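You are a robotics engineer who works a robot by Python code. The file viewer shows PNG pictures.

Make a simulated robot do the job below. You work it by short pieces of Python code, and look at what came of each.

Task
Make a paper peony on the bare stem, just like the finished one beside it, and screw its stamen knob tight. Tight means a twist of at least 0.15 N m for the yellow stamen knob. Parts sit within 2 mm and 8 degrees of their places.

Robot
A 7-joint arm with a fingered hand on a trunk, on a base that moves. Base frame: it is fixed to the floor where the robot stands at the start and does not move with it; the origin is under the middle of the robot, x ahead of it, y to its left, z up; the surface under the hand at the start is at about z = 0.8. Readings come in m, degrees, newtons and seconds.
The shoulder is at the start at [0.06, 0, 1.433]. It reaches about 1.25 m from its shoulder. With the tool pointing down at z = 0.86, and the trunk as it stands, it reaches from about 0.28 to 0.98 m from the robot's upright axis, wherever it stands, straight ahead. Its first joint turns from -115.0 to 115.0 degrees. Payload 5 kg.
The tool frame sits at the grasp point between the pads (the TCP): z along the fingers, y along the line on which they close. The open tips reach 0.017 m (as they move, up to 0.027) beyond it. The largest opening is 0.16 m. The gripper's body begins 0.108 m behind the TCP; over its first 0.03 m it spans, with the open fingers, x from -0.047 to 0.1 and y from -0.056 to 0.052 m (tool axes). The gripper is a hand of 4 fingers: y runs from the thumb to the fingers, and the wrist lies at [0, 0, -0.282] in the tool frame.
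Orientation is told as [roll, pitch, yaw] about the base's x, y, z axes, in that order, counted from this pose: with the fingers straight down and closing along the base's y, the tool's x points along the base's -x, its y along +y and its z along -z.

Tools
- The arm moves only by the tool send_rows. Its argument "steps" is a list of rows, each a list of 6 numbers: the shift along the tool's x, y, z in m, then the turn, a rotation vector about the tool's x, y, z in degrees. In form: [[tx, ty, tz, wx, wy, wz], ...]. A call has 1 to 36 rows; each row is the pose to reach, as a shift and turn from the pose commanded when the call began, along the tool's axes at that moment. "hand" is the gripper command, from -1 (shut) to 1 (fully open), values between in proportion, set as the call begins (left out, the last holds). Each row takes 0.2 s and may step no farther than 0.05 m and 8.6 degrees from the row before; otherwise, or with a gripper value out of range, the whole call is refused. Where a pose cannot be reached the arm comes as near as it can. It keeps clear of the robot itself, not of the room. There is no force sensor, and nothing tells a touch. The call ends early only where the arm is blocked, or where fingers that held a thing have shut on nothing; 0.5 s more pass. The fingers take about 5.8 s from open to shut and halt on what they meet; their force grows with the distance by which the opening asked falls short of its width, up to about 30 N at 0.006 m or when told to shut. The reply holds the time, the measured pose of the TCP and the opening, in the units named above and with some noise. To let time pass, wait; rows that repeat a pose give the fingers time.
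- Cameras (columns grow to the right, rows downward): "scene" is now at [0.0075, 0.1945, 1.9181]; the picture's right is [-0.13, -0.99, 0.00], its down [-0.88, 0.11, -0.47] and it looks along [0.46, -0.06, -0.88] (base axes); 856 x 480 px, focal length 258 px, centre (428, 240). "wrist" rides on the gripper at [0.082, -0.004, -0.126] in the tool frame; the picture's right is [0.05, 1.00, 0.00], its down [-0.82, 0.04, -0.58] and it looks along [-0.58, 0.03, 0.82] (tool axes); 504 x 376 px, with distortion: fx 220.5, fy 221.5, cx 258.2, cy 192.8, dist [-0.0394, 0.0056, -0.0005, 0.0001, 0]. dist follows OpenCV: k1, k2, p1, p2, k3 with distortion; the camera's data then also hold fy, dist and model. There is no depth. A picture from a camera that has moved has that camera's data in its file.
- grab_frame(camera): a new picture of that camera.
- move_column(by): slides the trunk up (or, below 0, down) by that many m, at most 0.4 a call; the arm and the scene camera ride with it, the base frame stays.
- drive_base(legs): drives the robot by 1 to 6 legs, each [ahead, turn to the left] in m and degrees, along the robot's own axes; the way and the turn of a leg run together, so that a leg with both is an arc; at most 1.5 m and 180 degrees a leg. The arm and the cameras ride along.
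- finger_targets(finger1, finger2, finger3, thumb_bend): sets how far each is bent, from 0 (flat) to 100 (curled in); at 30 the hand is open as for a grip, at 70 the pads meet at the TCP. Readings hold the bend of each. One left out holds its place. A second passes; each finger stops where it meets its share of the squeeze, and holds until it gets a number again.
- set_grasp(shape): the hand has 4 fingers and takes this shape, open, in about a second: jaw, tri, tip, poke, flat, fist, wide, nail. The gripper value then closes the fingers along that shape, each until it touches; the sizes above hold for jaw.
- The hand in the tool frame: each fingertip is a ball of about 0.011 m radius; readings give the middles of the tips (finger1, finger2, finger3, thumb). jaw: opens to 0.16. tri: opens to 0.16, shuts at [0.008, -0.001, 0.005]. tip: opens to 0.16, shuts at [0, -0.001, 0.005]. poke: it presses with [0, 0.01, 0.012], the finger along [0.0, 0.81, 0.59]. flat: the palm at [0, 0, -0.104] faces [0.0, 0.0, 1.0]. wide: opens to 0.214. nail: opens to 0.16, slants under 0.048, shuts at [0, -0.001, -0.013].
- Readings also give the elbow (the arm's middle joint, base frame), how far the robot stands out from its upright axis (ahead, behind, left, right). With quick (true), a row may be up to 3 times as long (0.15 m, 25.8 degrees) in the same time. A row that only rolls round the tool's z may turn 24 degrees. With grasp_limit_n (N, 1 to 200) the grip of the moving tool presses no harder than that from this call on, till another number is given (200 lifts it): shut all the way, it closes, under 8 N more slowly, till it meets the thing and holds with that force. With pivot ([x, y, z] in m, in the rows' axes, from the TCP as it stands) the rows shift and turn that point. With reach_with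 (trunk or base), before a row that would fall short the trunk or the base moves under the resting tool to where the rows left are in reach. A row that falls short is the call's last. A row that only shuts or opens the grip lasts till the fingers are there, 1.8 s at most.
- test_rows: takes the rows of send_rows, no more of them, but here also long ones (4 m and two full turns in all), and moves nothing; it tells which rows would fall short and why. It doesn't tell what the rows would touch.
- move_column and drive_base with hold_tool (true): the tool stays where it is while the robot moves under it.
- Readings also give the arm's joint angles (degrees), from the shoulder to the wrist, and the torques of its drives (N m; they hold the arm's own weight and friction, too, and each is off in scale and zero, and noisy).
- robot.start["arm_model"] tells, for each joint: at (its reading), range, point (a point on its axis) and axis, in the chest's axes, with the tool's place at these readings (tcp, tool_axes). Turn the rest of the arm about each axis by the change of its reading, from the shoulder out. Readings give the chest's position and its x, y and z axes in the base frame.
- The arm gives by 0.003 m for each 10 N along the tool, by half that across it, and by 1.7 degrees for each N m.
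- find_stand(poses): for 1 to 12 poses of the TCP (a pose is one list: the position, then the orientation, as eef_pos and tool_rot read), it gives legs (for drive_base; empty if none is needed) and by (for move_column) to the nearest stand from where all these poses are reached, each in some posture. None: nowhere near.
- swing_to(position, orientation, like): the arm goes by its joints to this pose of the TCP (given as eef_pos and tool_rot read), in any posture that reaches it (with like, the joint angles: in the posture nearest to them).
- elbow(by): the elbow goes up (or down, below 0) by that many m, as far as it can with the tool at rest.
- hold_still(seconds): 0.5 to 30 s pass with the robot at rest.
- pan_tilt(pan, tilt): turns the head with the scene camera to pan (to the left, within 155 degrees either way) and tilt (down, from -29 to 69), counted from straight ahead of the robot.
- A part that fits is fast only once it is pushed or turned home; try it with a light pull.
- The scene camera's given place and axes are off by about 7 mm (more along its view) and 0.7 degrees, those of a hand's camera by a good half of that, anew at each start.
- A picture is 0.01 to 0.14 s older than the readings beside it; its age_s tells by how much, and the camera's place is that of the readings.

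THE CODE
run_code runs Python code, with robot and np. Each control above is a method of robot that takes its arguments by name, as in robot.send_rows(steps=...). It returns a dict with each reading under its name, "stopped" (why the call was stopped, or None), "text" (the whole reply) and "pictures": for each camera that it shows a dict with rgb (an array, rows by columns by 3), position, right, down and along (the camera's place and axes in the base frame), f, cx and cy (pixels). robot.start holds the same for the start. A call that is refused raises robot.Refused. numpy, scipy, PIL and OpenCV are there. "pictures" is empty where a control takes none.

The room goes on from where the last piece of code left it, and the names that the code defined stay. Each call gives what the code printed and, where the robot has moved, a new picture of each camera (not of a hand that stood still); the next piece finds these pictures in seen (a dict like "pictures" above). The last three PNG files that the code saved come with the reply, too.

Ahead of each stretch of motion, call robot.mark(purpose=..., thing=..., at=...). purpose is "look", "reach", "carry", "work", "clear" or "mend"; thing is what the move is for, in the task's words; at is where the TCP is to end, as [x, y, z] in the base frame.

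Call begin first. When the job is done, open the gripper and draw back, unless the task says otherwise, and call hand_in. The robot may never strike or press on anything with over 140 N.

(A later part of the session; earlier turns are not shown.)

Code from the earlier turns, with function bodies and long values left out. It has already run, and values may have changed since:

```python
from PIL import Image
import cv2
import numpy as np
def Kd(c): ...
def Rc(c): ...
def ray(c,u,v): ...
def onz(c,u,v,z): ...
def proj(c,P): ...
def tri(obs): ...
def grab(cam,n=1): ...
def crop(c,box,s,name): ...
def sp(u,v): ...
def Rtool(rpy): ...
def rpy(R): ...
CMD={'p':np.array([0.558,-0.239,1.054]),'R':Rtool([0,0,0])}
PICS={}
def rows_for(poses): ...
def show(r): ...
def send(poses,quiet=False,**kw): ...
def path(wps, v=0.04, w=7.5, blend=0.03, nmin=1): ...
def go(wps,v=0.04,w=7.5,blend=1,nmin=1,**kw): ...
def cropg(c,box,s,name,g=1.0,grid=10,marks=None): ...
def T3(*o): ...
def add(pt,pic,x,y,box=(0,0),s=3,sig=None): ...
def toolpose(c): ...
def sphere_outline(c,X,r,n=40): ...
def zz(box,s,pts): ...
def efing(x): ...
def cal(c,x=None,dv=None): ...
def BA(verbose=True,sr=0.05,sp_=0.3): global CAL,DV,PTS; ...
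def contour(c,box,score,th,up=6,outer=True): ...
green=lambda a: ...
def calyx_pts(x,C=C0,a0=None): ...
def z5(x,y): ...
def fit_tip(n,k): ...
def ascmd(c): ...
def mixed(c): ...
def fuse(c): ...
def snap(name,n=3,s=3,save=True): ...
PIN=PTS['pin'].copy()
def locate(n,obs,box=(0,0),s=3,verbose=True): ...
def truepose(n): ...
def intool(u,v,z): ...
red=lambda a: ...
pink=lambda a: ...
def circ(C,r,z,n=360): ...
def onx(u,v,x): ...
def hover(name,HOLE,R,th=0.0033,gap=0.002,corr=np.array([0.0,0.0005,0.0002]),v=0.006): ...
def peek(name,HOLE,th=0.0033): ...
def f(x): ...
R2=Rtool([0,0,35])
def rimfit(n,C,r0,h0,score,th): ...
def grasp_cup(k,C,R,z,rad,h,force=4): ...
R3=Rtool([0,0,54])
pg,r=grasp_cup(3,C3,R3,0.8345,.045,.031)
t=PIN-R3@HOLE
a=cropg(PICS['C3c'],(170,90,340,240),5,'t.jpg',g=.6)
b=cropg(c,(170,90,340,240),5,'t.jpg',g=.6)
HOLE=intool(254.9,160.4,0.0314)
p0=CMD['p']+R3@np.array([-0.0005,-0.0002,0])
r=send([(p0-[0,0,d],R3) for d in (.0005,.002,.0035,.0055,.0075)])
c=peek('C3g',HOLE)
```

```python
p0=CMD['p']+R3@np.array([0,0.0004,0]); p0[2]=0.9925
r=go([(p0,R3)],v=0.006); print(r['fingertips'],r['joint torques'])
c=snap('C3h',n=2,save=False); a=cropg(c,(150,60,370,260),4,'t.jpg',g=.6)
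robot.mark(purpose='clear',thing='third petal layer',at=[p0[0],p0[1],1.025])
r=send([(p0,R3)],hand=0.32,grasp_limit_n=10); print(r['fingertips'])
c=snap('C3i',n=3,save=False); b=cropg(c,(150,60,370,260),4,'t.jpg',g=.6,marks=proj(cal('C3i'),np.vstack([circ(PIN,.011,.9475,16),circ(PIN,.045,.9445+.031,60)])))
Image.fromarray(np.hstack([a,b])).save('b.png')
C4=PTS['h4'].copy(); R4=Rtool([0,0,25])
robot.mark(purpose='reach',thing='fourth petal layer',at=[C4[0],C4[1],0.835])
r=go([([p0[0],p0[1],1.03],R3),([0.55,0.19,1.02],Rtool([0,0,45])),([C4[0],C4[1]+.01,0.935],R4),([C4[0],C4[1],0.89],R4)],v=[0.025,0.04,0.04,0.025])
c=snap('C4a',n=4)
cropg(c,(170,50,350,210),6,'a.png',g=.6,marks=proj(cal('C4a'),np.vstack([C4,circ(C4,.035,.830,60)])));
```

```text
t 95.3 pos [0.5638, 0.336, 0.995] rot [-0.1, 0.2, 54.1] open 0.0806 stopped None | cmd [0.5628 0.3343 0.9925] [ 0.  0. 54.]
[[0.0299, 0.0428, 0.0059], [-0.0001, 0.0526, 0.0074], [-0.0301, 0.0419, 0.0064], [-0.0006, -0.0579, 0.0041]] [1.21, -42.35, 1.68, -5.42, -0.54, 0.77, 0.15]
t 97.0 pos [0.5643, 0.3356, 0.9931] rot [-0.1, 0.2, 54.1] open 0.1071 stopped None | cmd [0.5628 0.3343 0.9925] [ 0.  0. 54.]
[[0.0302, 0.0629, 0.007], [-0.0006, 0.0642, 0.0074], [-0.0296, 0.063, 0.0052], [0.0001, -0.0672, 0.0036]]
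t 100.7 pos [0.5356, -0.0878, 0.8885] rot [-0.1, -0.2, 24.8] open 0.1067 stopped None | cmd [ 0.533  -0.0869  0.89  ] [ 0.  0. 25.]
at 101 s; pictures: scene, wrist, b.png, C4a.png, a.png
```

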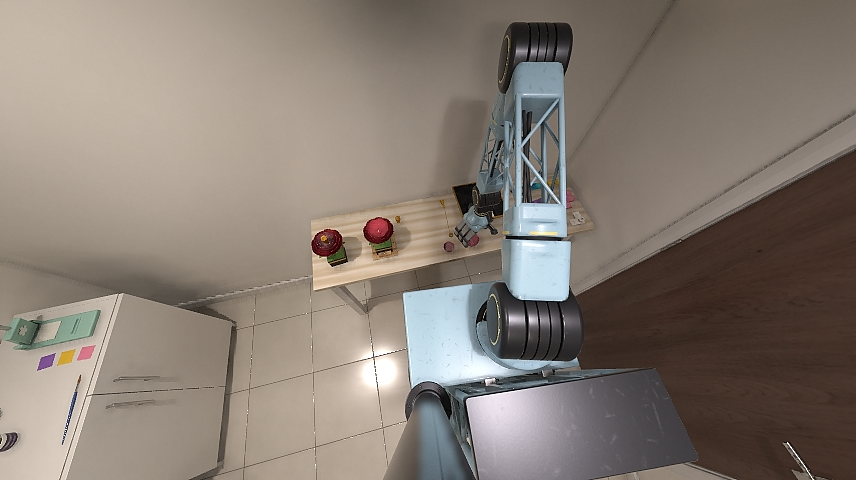

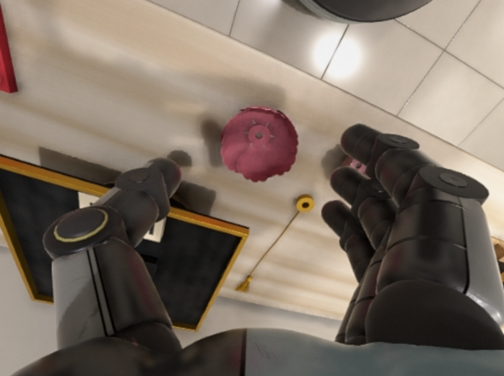

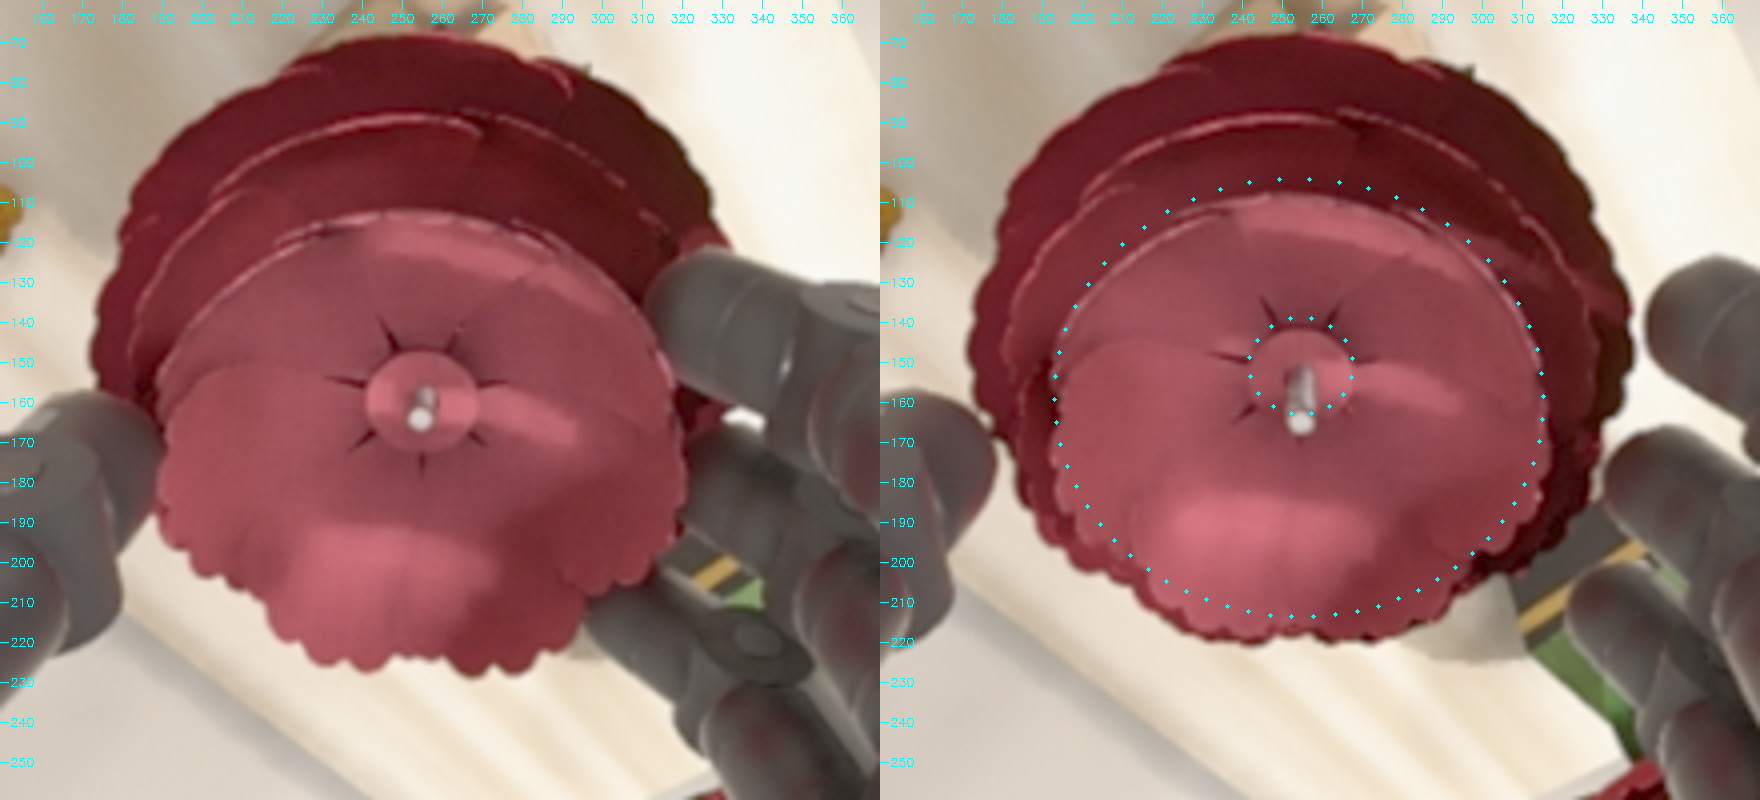

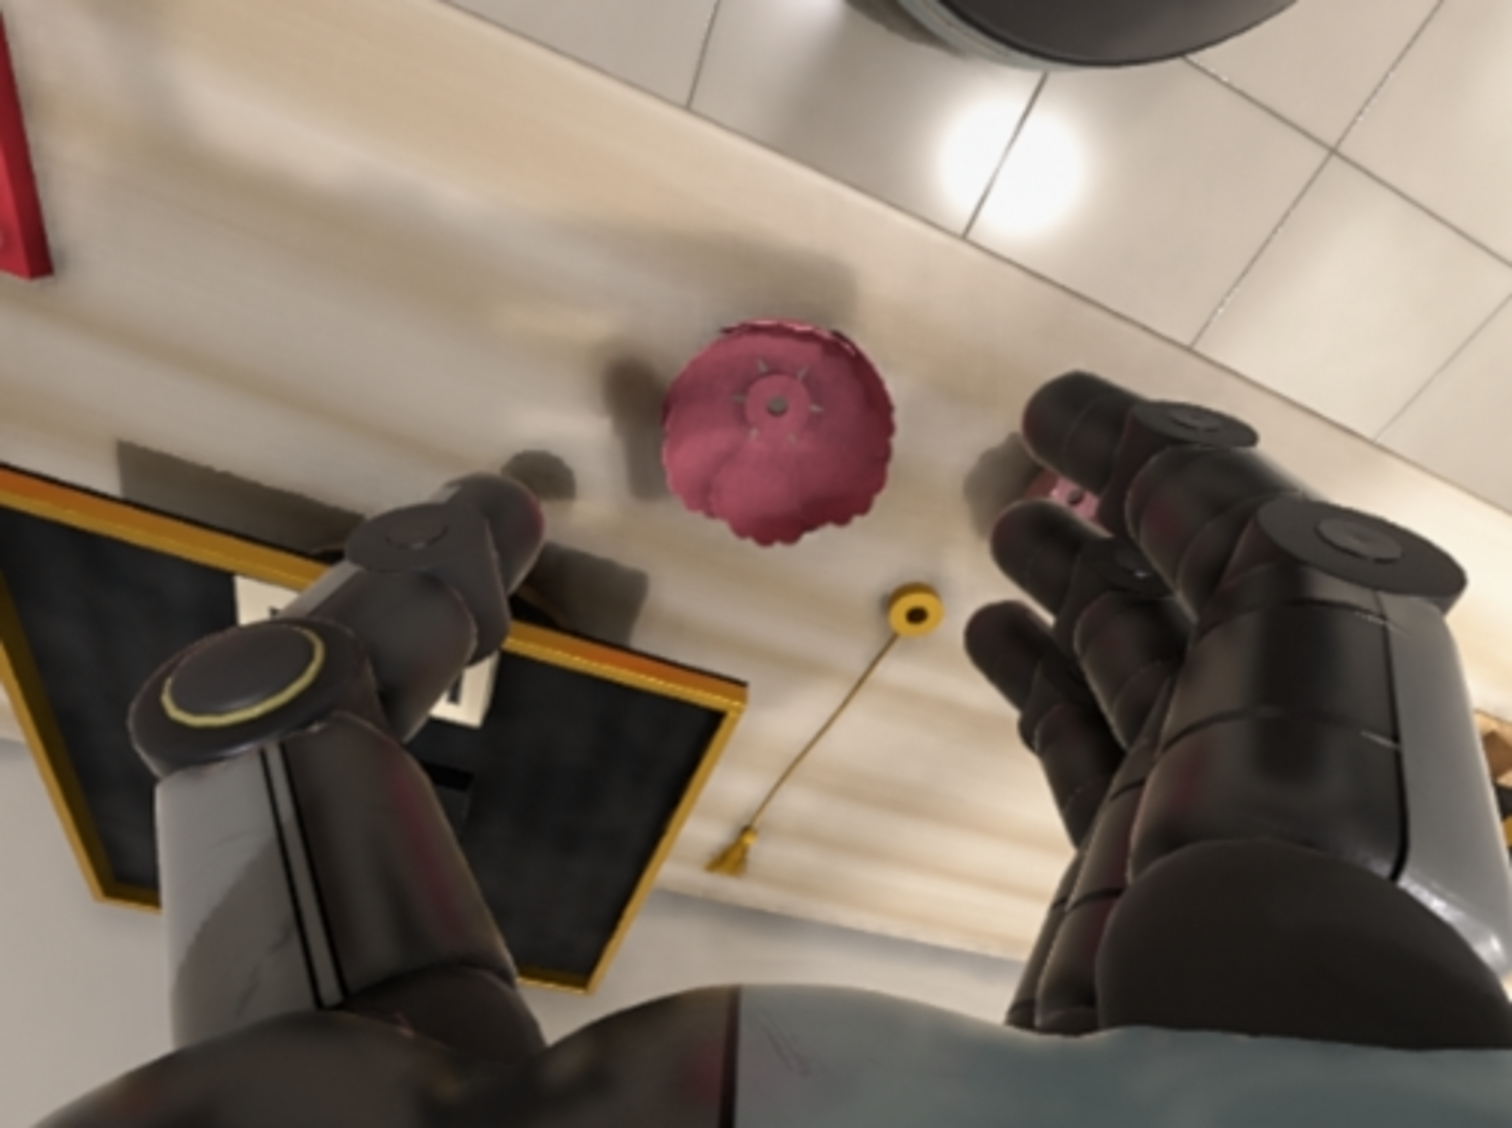

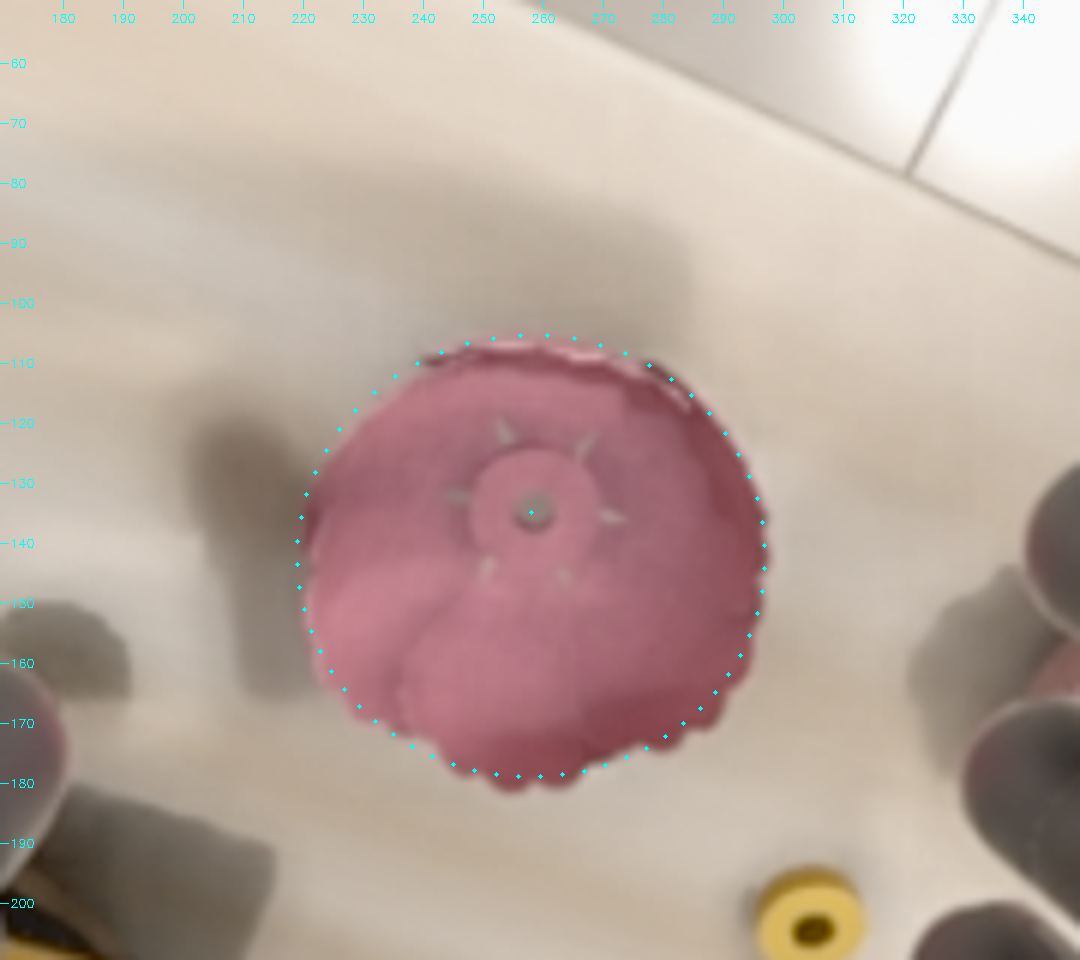

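```python
ims=[]
for n,v0 in (('P4',165),('C1i',150),('C2i',138),('C3i',135)):
    p,R=truepose(n); print(n,p,'pin px',proj(cal(n),PIN))
    ims.append(cropg(PICS[n],(237,v0,273,v0+60),12,'t.jpg',g=.5,grid=5))
Image.fromarray(np.hstack(ims)).save('a.png')
S2=grab('scene',10); cropg(S2,(305,210,405,270),15,'b.png',g=.7);
```

```text
P4 [0.5622 0.3332 0.9353] pin px [[252.4867 216.9482]]
C1i [0.5627 0.3322 0.963 ] pin px [[254.8289 189.7498]]
C2i [0.564  0.3341 0.9819] pin px [[254.8871 173.1596]]
C3i [0.5637 0.3352 0.9934] pin px [[254.4196 164.004 ]]
at 101 s; pictures: a.png, b.png
```

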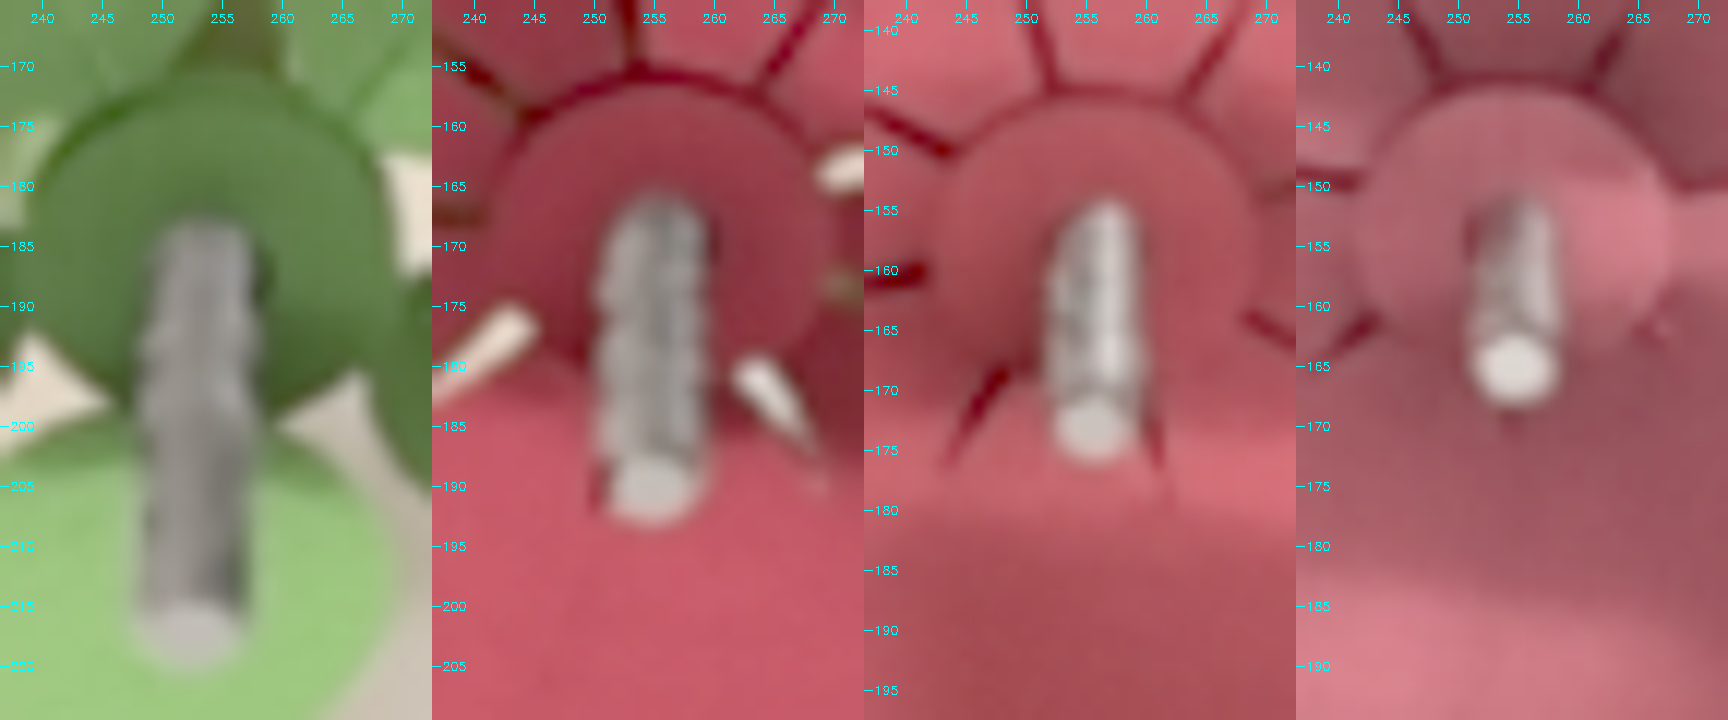

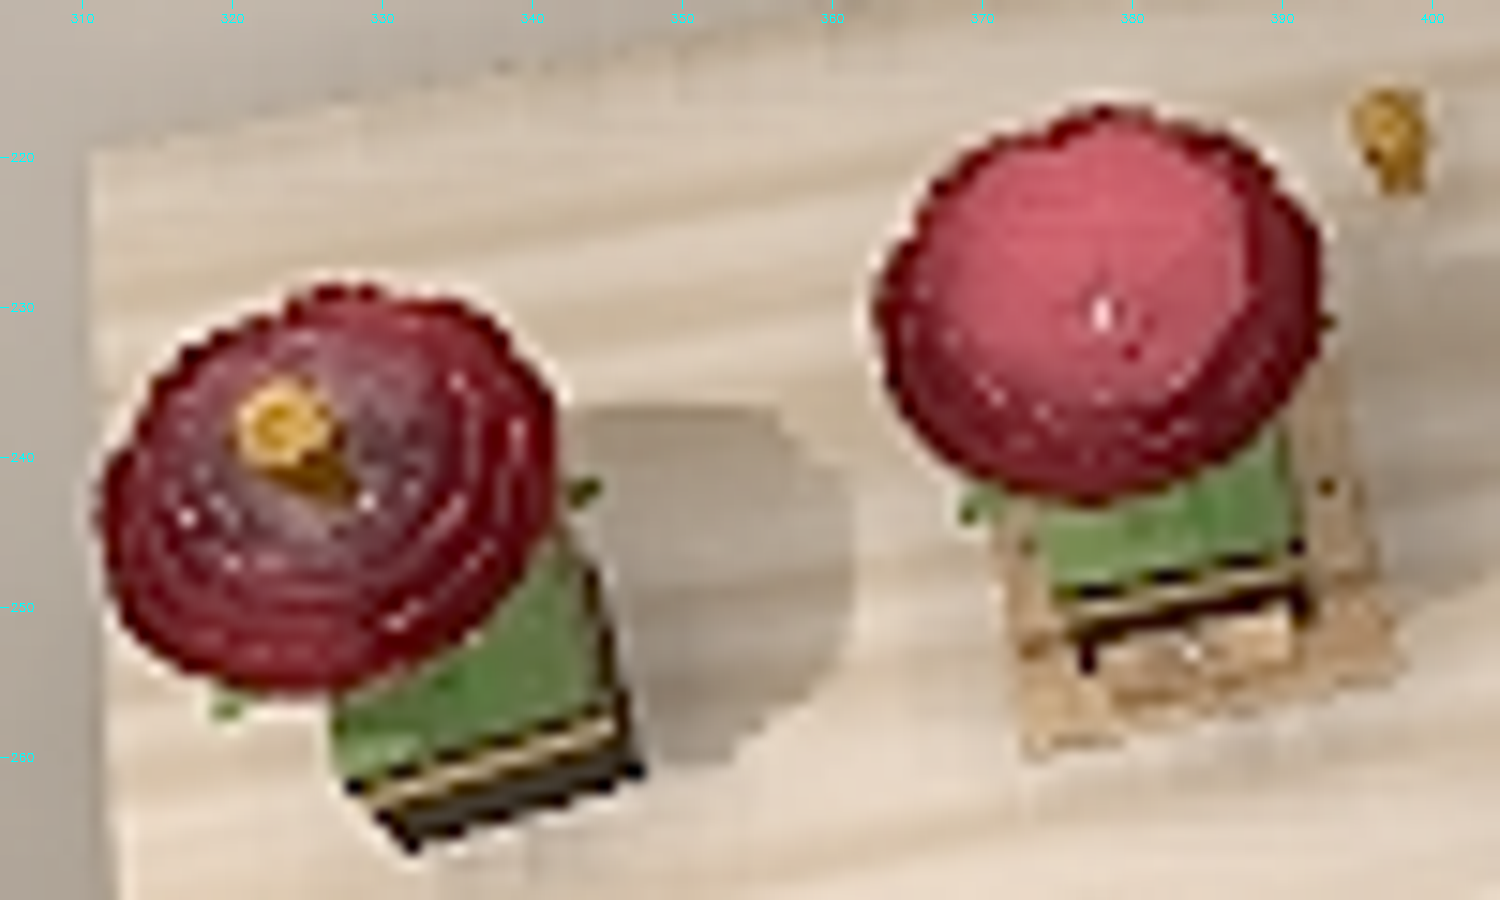

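```python
from scipy.optimize import brentq
def hubz(n,u,v,vnear):
    c=cal(n); P=onz(c,u,v,0.970)
    return brentq(lambda z:proj(c,circ(P,.011,z))[:,1].min()-vnear,0.9,0.99)
for a in (('P4',252.4,217.8,171.7),('C1i',254.8,190.4,156.7),('C2i',255.5,173.2,145.7),('C3i',254.7,165.2,142.2)): print(a[0],hubz(*a))
M=np.array([0.5345,0.546]); 
print('model stem',onz(cal('P4'),326.5,264.5,.865),onz(cal('L2'),1287/3,326/3,.865),PTS['mk'])
rims=[(.0645,.022),(.0543,.029),(.045,.031),(.035,.031),(.0255,.027)]
ims=[]
for n,b in (('L3',(205,80,350,212)),('P5',(275,230,385,330)),('P4',(275,255,385,355))):
    mk=np.vstack([proj(cal(n),circ(M,r_,.935+.004*(i+1)+h,70)) for i,(r_,h) in enumerate(rims)]+[proj(cal(n),circ(M,.007,.959,16)),proj(cal(n),circ(M,.012,.999,16))])
    im=cropg(PICS[n],b,8,'t.jpg',g=.5,marks=mk); ims.append(cv2.resize(im,(880,800),interpolation=cv2.INTER_AREA))
Image.fromarray(np.hstack(ims[:2])).save('a.png')
```

```text
P4 0.9381630288242417
C1i 0.9427686787863527
C2i 0.9464166751945385
C3i 0.9517537023373984
model stem [0.537  0.5394 0.865 ] [0.5361 0.545  0.865 ] [0.5337 0.546  0.9987]
at 101 s; pictures: a.png
```

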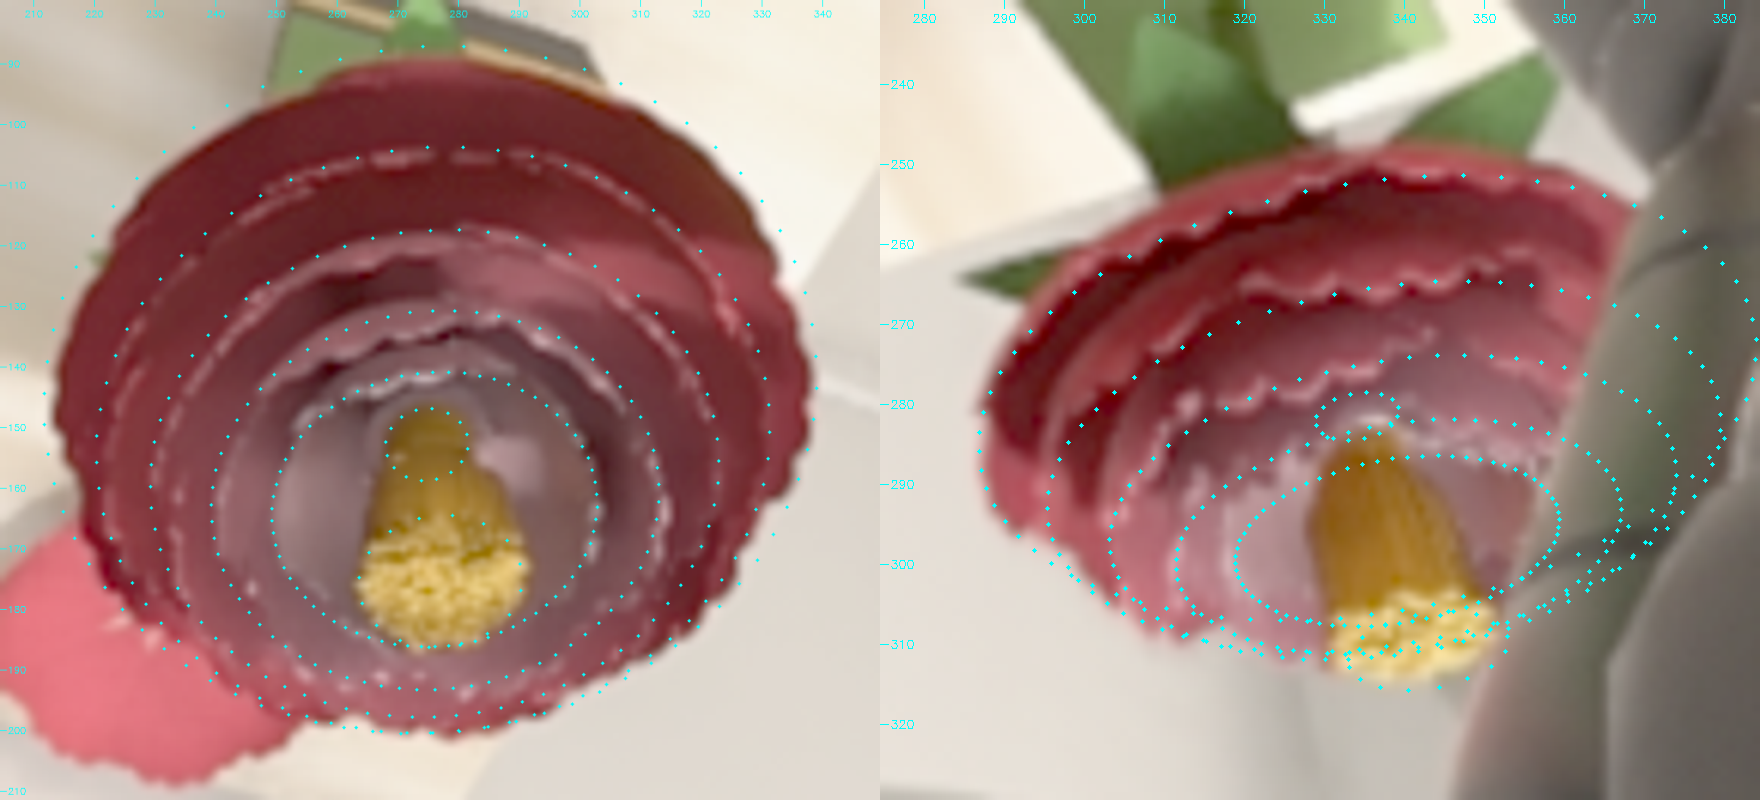

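```python
C4=onz(cal('C4a'),258.5,134.7,.8033); print(C4, 'c5',onz(cal('C4a'),1075/3-.5,497/3-.5,.8033),PTS['h5'])
pg,r=grasp_cup(4,C4,R4,0.835,.035,.0305)
```

```text
[ 0.5326 -0.0866  0.8033] c5 [0.5123 0.0258 0.8033] [0.5125 0.0257 0.8035]
t 102.3 pos [0.5326, -0.0855, 0.8338] rot [-0.1, -0.2, 24.8] open 0.0825 stopped None | cmd [ 0.5321 -0.0869  0.8346] [ 0.  0. 25.]
[[0.0306, 0.0506, 0.005], [0.0001, 0.0508, 0.0069], [-0.0297, 0.0515, 0.0062], [0.0004, -0.0556, 0.0036]]
t 104.6 pos [0.5327, -0.0855, 0.8337] rot [-0.1, -0.2, 24.8] open 0.0589 stopped None | cmd [ 0.5321 -0.0869  0.8346] [ 0.  0. 25.]
[59.0, 53.0, 60.0, 53.0] [[0.03, 0.0322, 0.0057], [0.0004, 0.0442, 0.0056], [-0.0302, 0.0306, 0.0072], [-0.0002, -0.0472, 0.0039]]
[ 0.5336 -0.0866  0.8348]
at 105 s; pictures: scene, wrist, a.png
```

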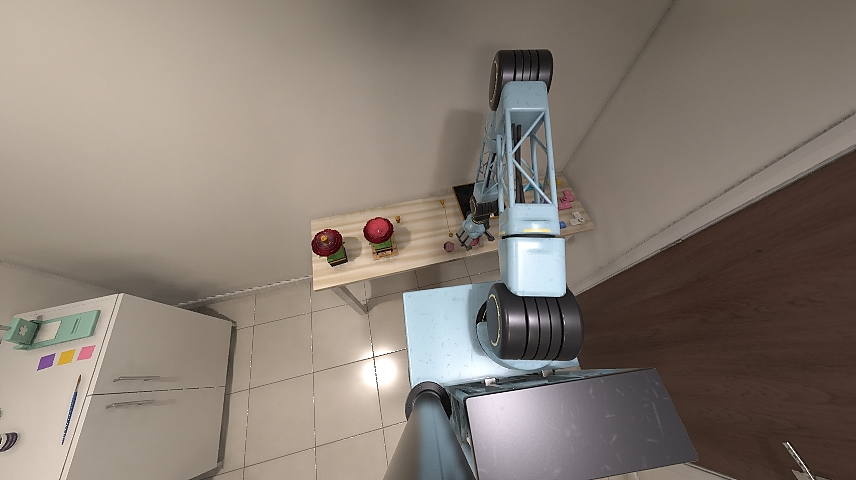

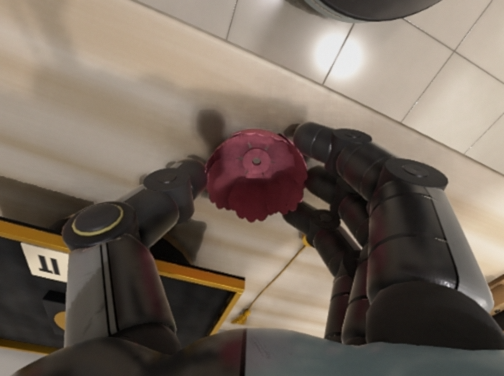

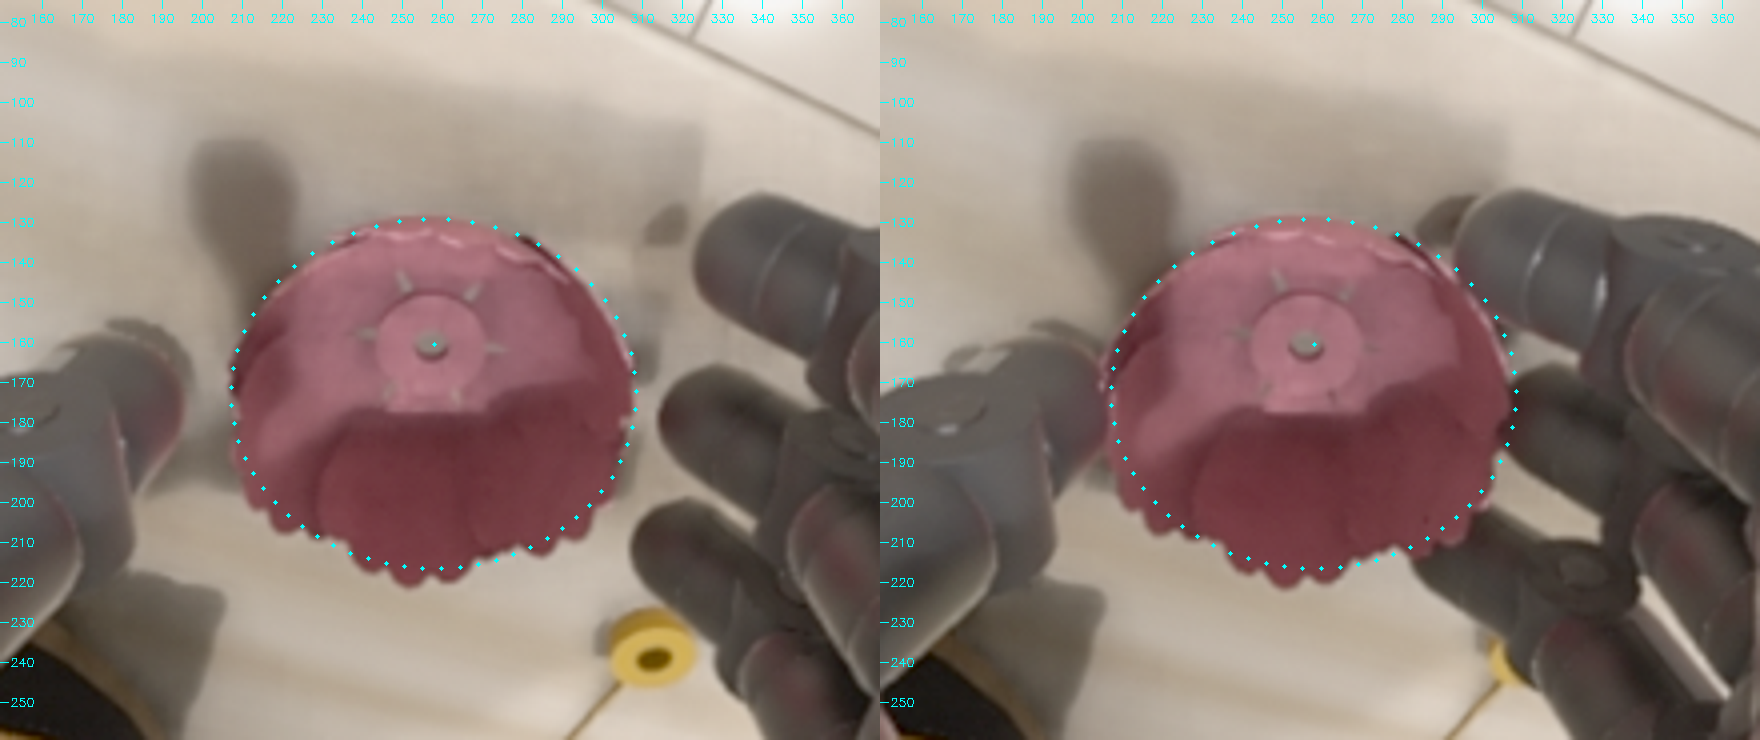

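```python
robot.mark(purpose='carry',thing='fourth petal layer',at=[PIN[0],PIN[1],0.999])
HOLE=intool(255.7,160.9,0.8347-.8033); t=PIN-R2@HOLE
r=go([(pg+[0,0,0.012],R4),(pg+[0,0.005,0.07],R4),([0.55,0.17,1.03],R2),([t[0],t[1]-.04,1.032],R2),([t[0],t[1]-.0005,1.022],R2)],v=[0.007,0.022,0.035,0.035,0.022]); print(r['bend'],r['fingertips'])
c=peek('C4e',HOLE)
a=cropg(PICS['C4c'],(170,90,340,240),5,'t.jpg',g=.6);b=cropg(c,(170,90,340,240),5,'t.jpg',g=.6);Image.fromarray(np.hstack([a,b])).save('a.png')
```

```text
t 109.1 pos [0.5646, 0.3338, 1.0217] rot [0.2, -0.1, 35.2] open 0.0586 stopped None | cmd [0.5641 0.3332 1.022 ] [ 0.  0. 35.]
[59.0, 54.0, 60.0, 53.0] [[0.03, 0.0309, 0.0069], [-0.0002, 0.0435, 0.0062], [-0.0302, 0.0302, 0.0057], [-0.0002, -0.0472, 0.0039]]
pin in tool [ 0.0011 -0.001   0.052 ] hole [ 0.0006 -0.0014  0.0314] pin px [[256.362  149.4445]] wanted px [[255.9141 149.9758]]
at 109 s; pictures: scene, wrist, b.png, a.png
```

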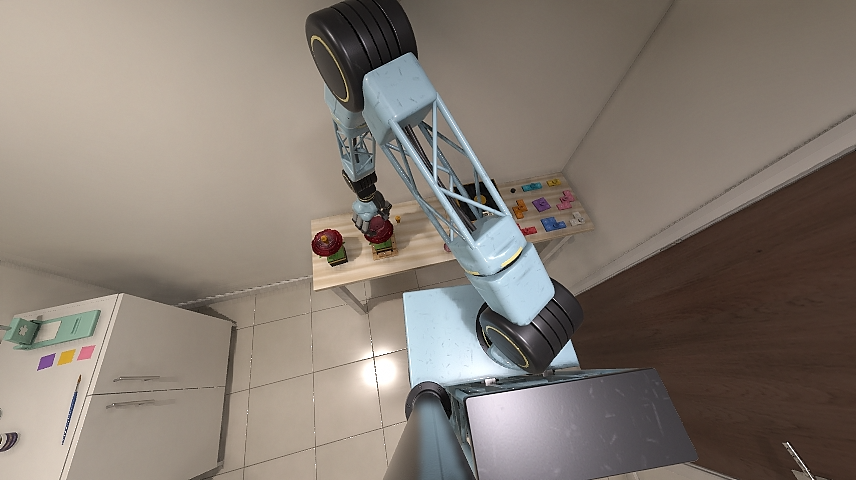

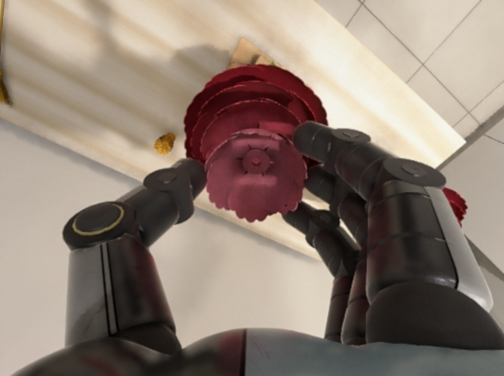

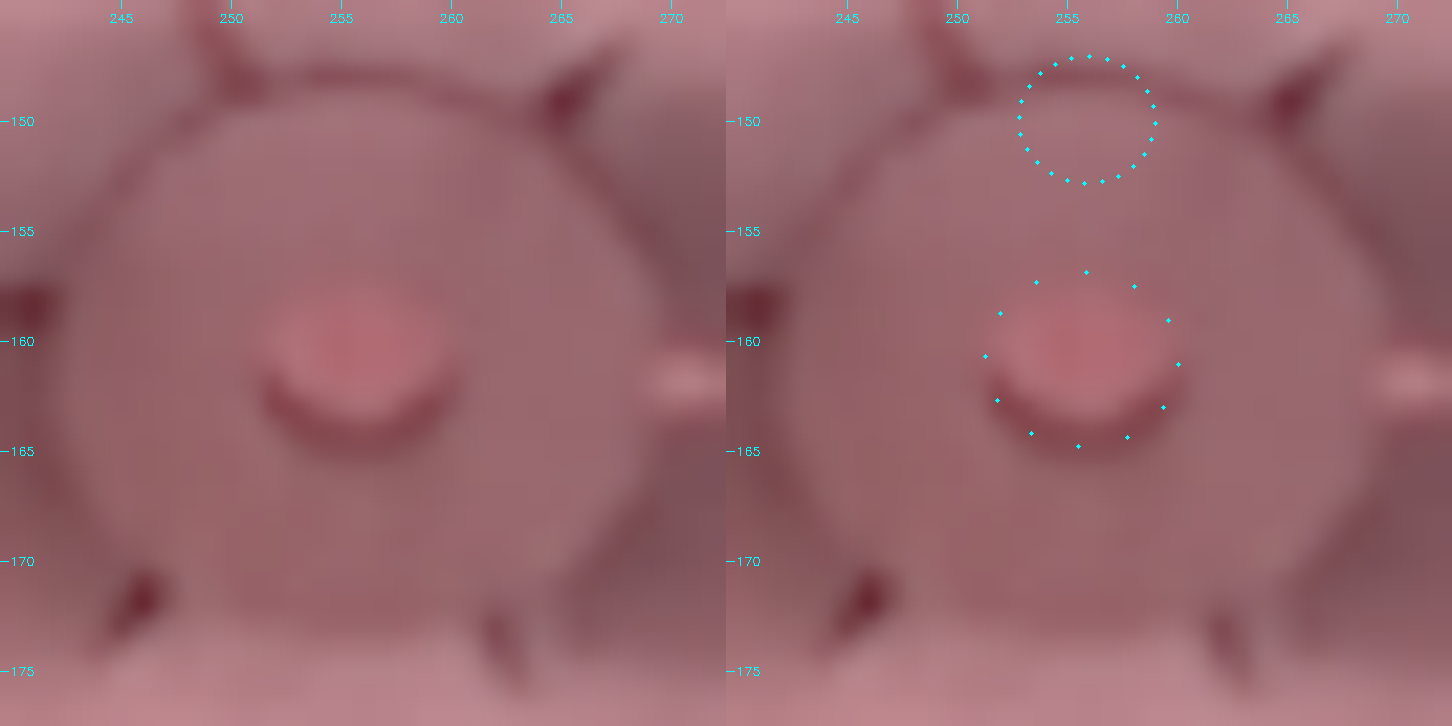

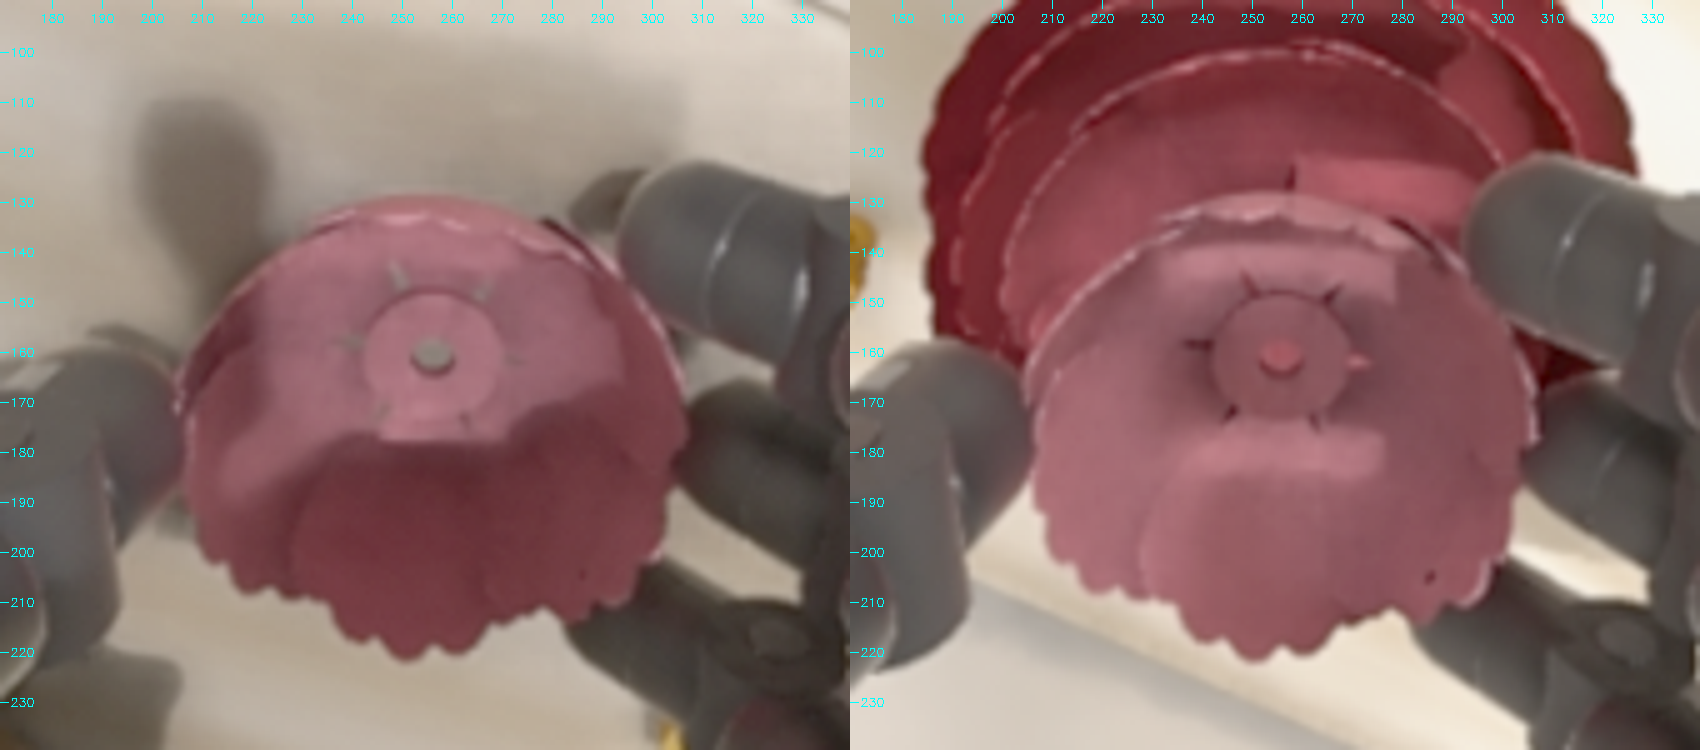

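```python
HOLE=intool(255.8,161.3,0.0310)
c=hover('C4f',HOLE,R2,gap=0.0015,corr=np.array([0.0002,0.0002,0.0001]))
```

```text
t 110.4 pos [0.5635, 0.335, 1.0047] rot [0.2, -0.2, 35.2] open 0.0586 stopped None | cmd [0.5638 0.3333 1.0057] [ 0.  0. 35.]
pin in tool [ 0.0012 -0.0011  0.0355] hole [ 0.0004 -0.0013  0.031 ] pin px [[256.0496 157.8788]] wanted px [[255.8486 158.7049]]
at 110 s; pictures: scene, wrist, b.png
```

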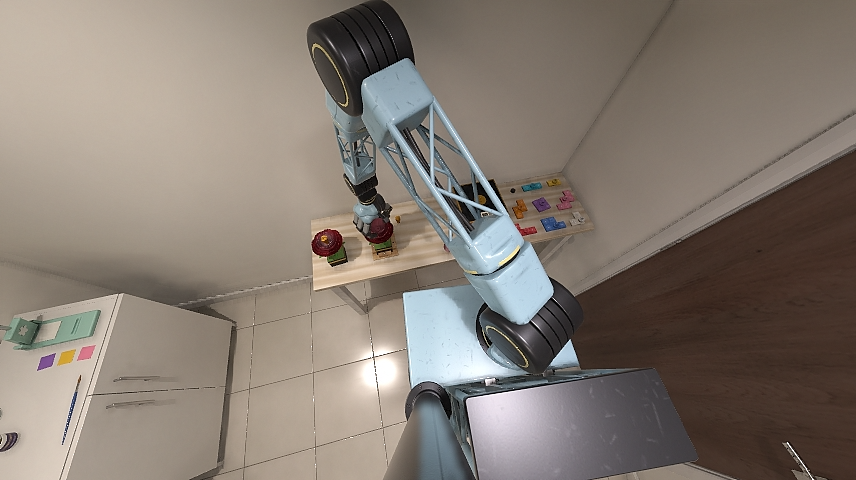

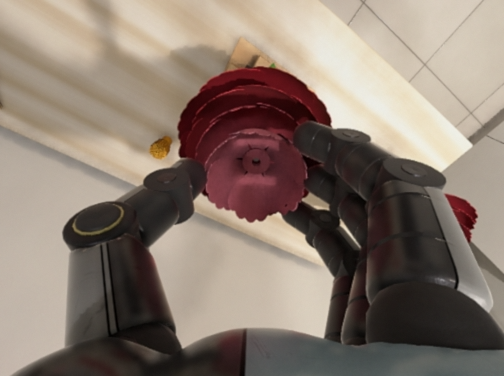

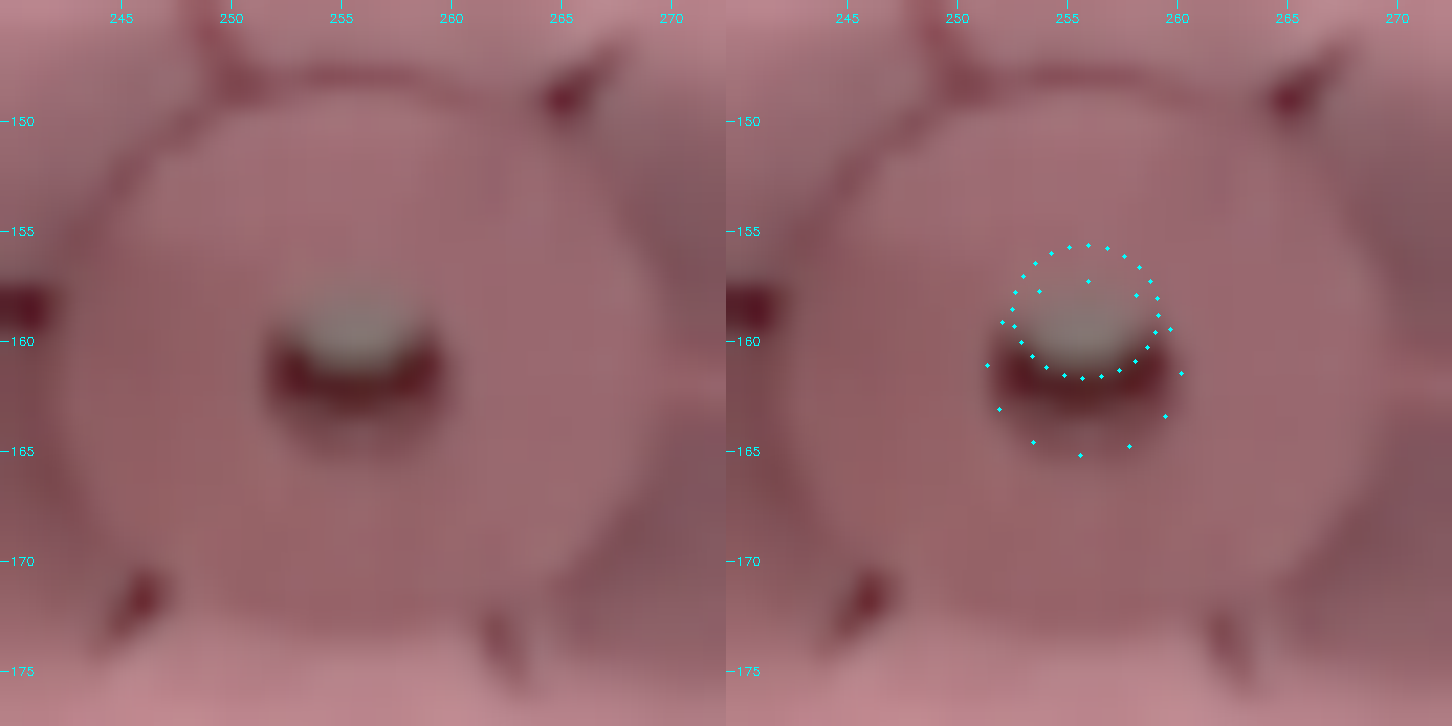

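```python
p0=CMD['p'].copy()
r=send([(p0-[0,0,d],R2) for d in (.0015,.003,.005,.0068,.0075)]); print(r['fingertips'],r['joint torques'])
c=peek('C4g',HOLE)
```

```text
t 111.7 pos [0.5642, 0.336, 1.0031] rot [0.3, 0.0, 35.2] open 0.0589 stopped None | cmd [0.5638 0.3333 0.9982] [ 0.  0. 35.]
[[0.0299, 0.0307, 0.0054], [-0.0002, 0.0435, 0.0062], [-0.0302, 0.0302, 0.0057], [-0.0002, -0.0472, 0.0039]] [1.74, -34.63, -1.85, -2.92, -0.61, 0.91, 0.15]
pin in tool [ 0.0005 -0.0016  0.0301] hole [ 0.0004 -0.0013  0.031 ] pin px [[255.4349 161.7323]] wanted px [[255.7897 161.8482]]
at 112 s; pictures: scene, wrist, b.png
```

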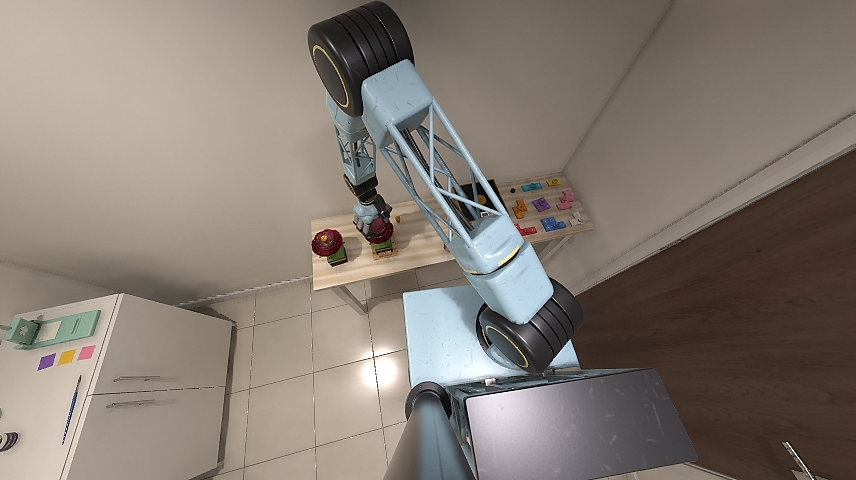

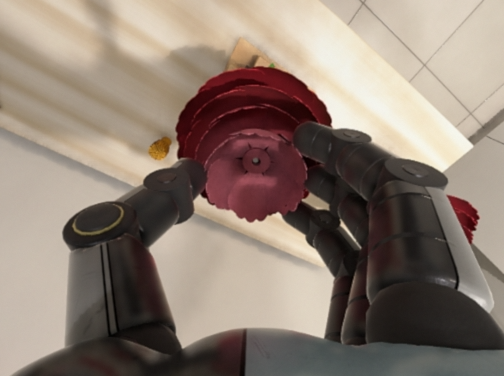

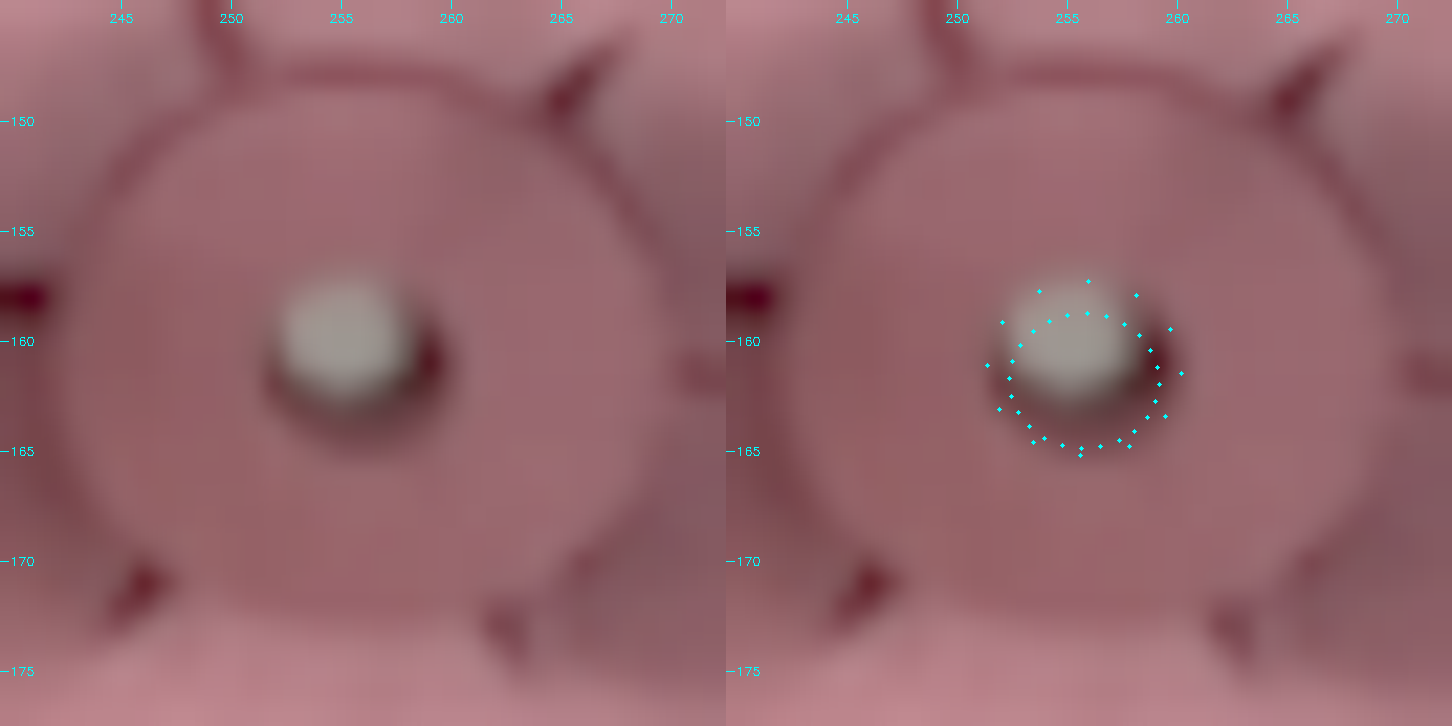

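```python
p0=CMD['p'].copy(); p0[2]=1.0015
r=send([(p0,R2)]*3); print(r['fingertips'],r['joint torques'])
c=peek('C4h',HOLE)
```

```text
t 112.3 pos [0.5643, 0.3357, 1.0034] rot [0.2, 0.0, 35.2] open 0.0591 stopped None | cmd [0.5638 0.3333 1.0015] [ 0.  0. 35.]
[[0.0299, 0.0307, 0.0054], [-0.0002, 0.0435, 0.0062], [-0.0302, 0.0308, 0.0058], [-0.0002, -0.0472, 0.0039]] [-0.23, -38.75, -0.31, -3.95, -0.64, 0.83, 0.2]
pin in tool [ 0.0005 -0.0014  0.0319] hole [ 0.0004 -0.0013  0.031 ] pin px [[255.6634 160.6569]] wanted px [[255.8098 160.7742]]
at 112 s; pictures: scene, wrist, b.png
```

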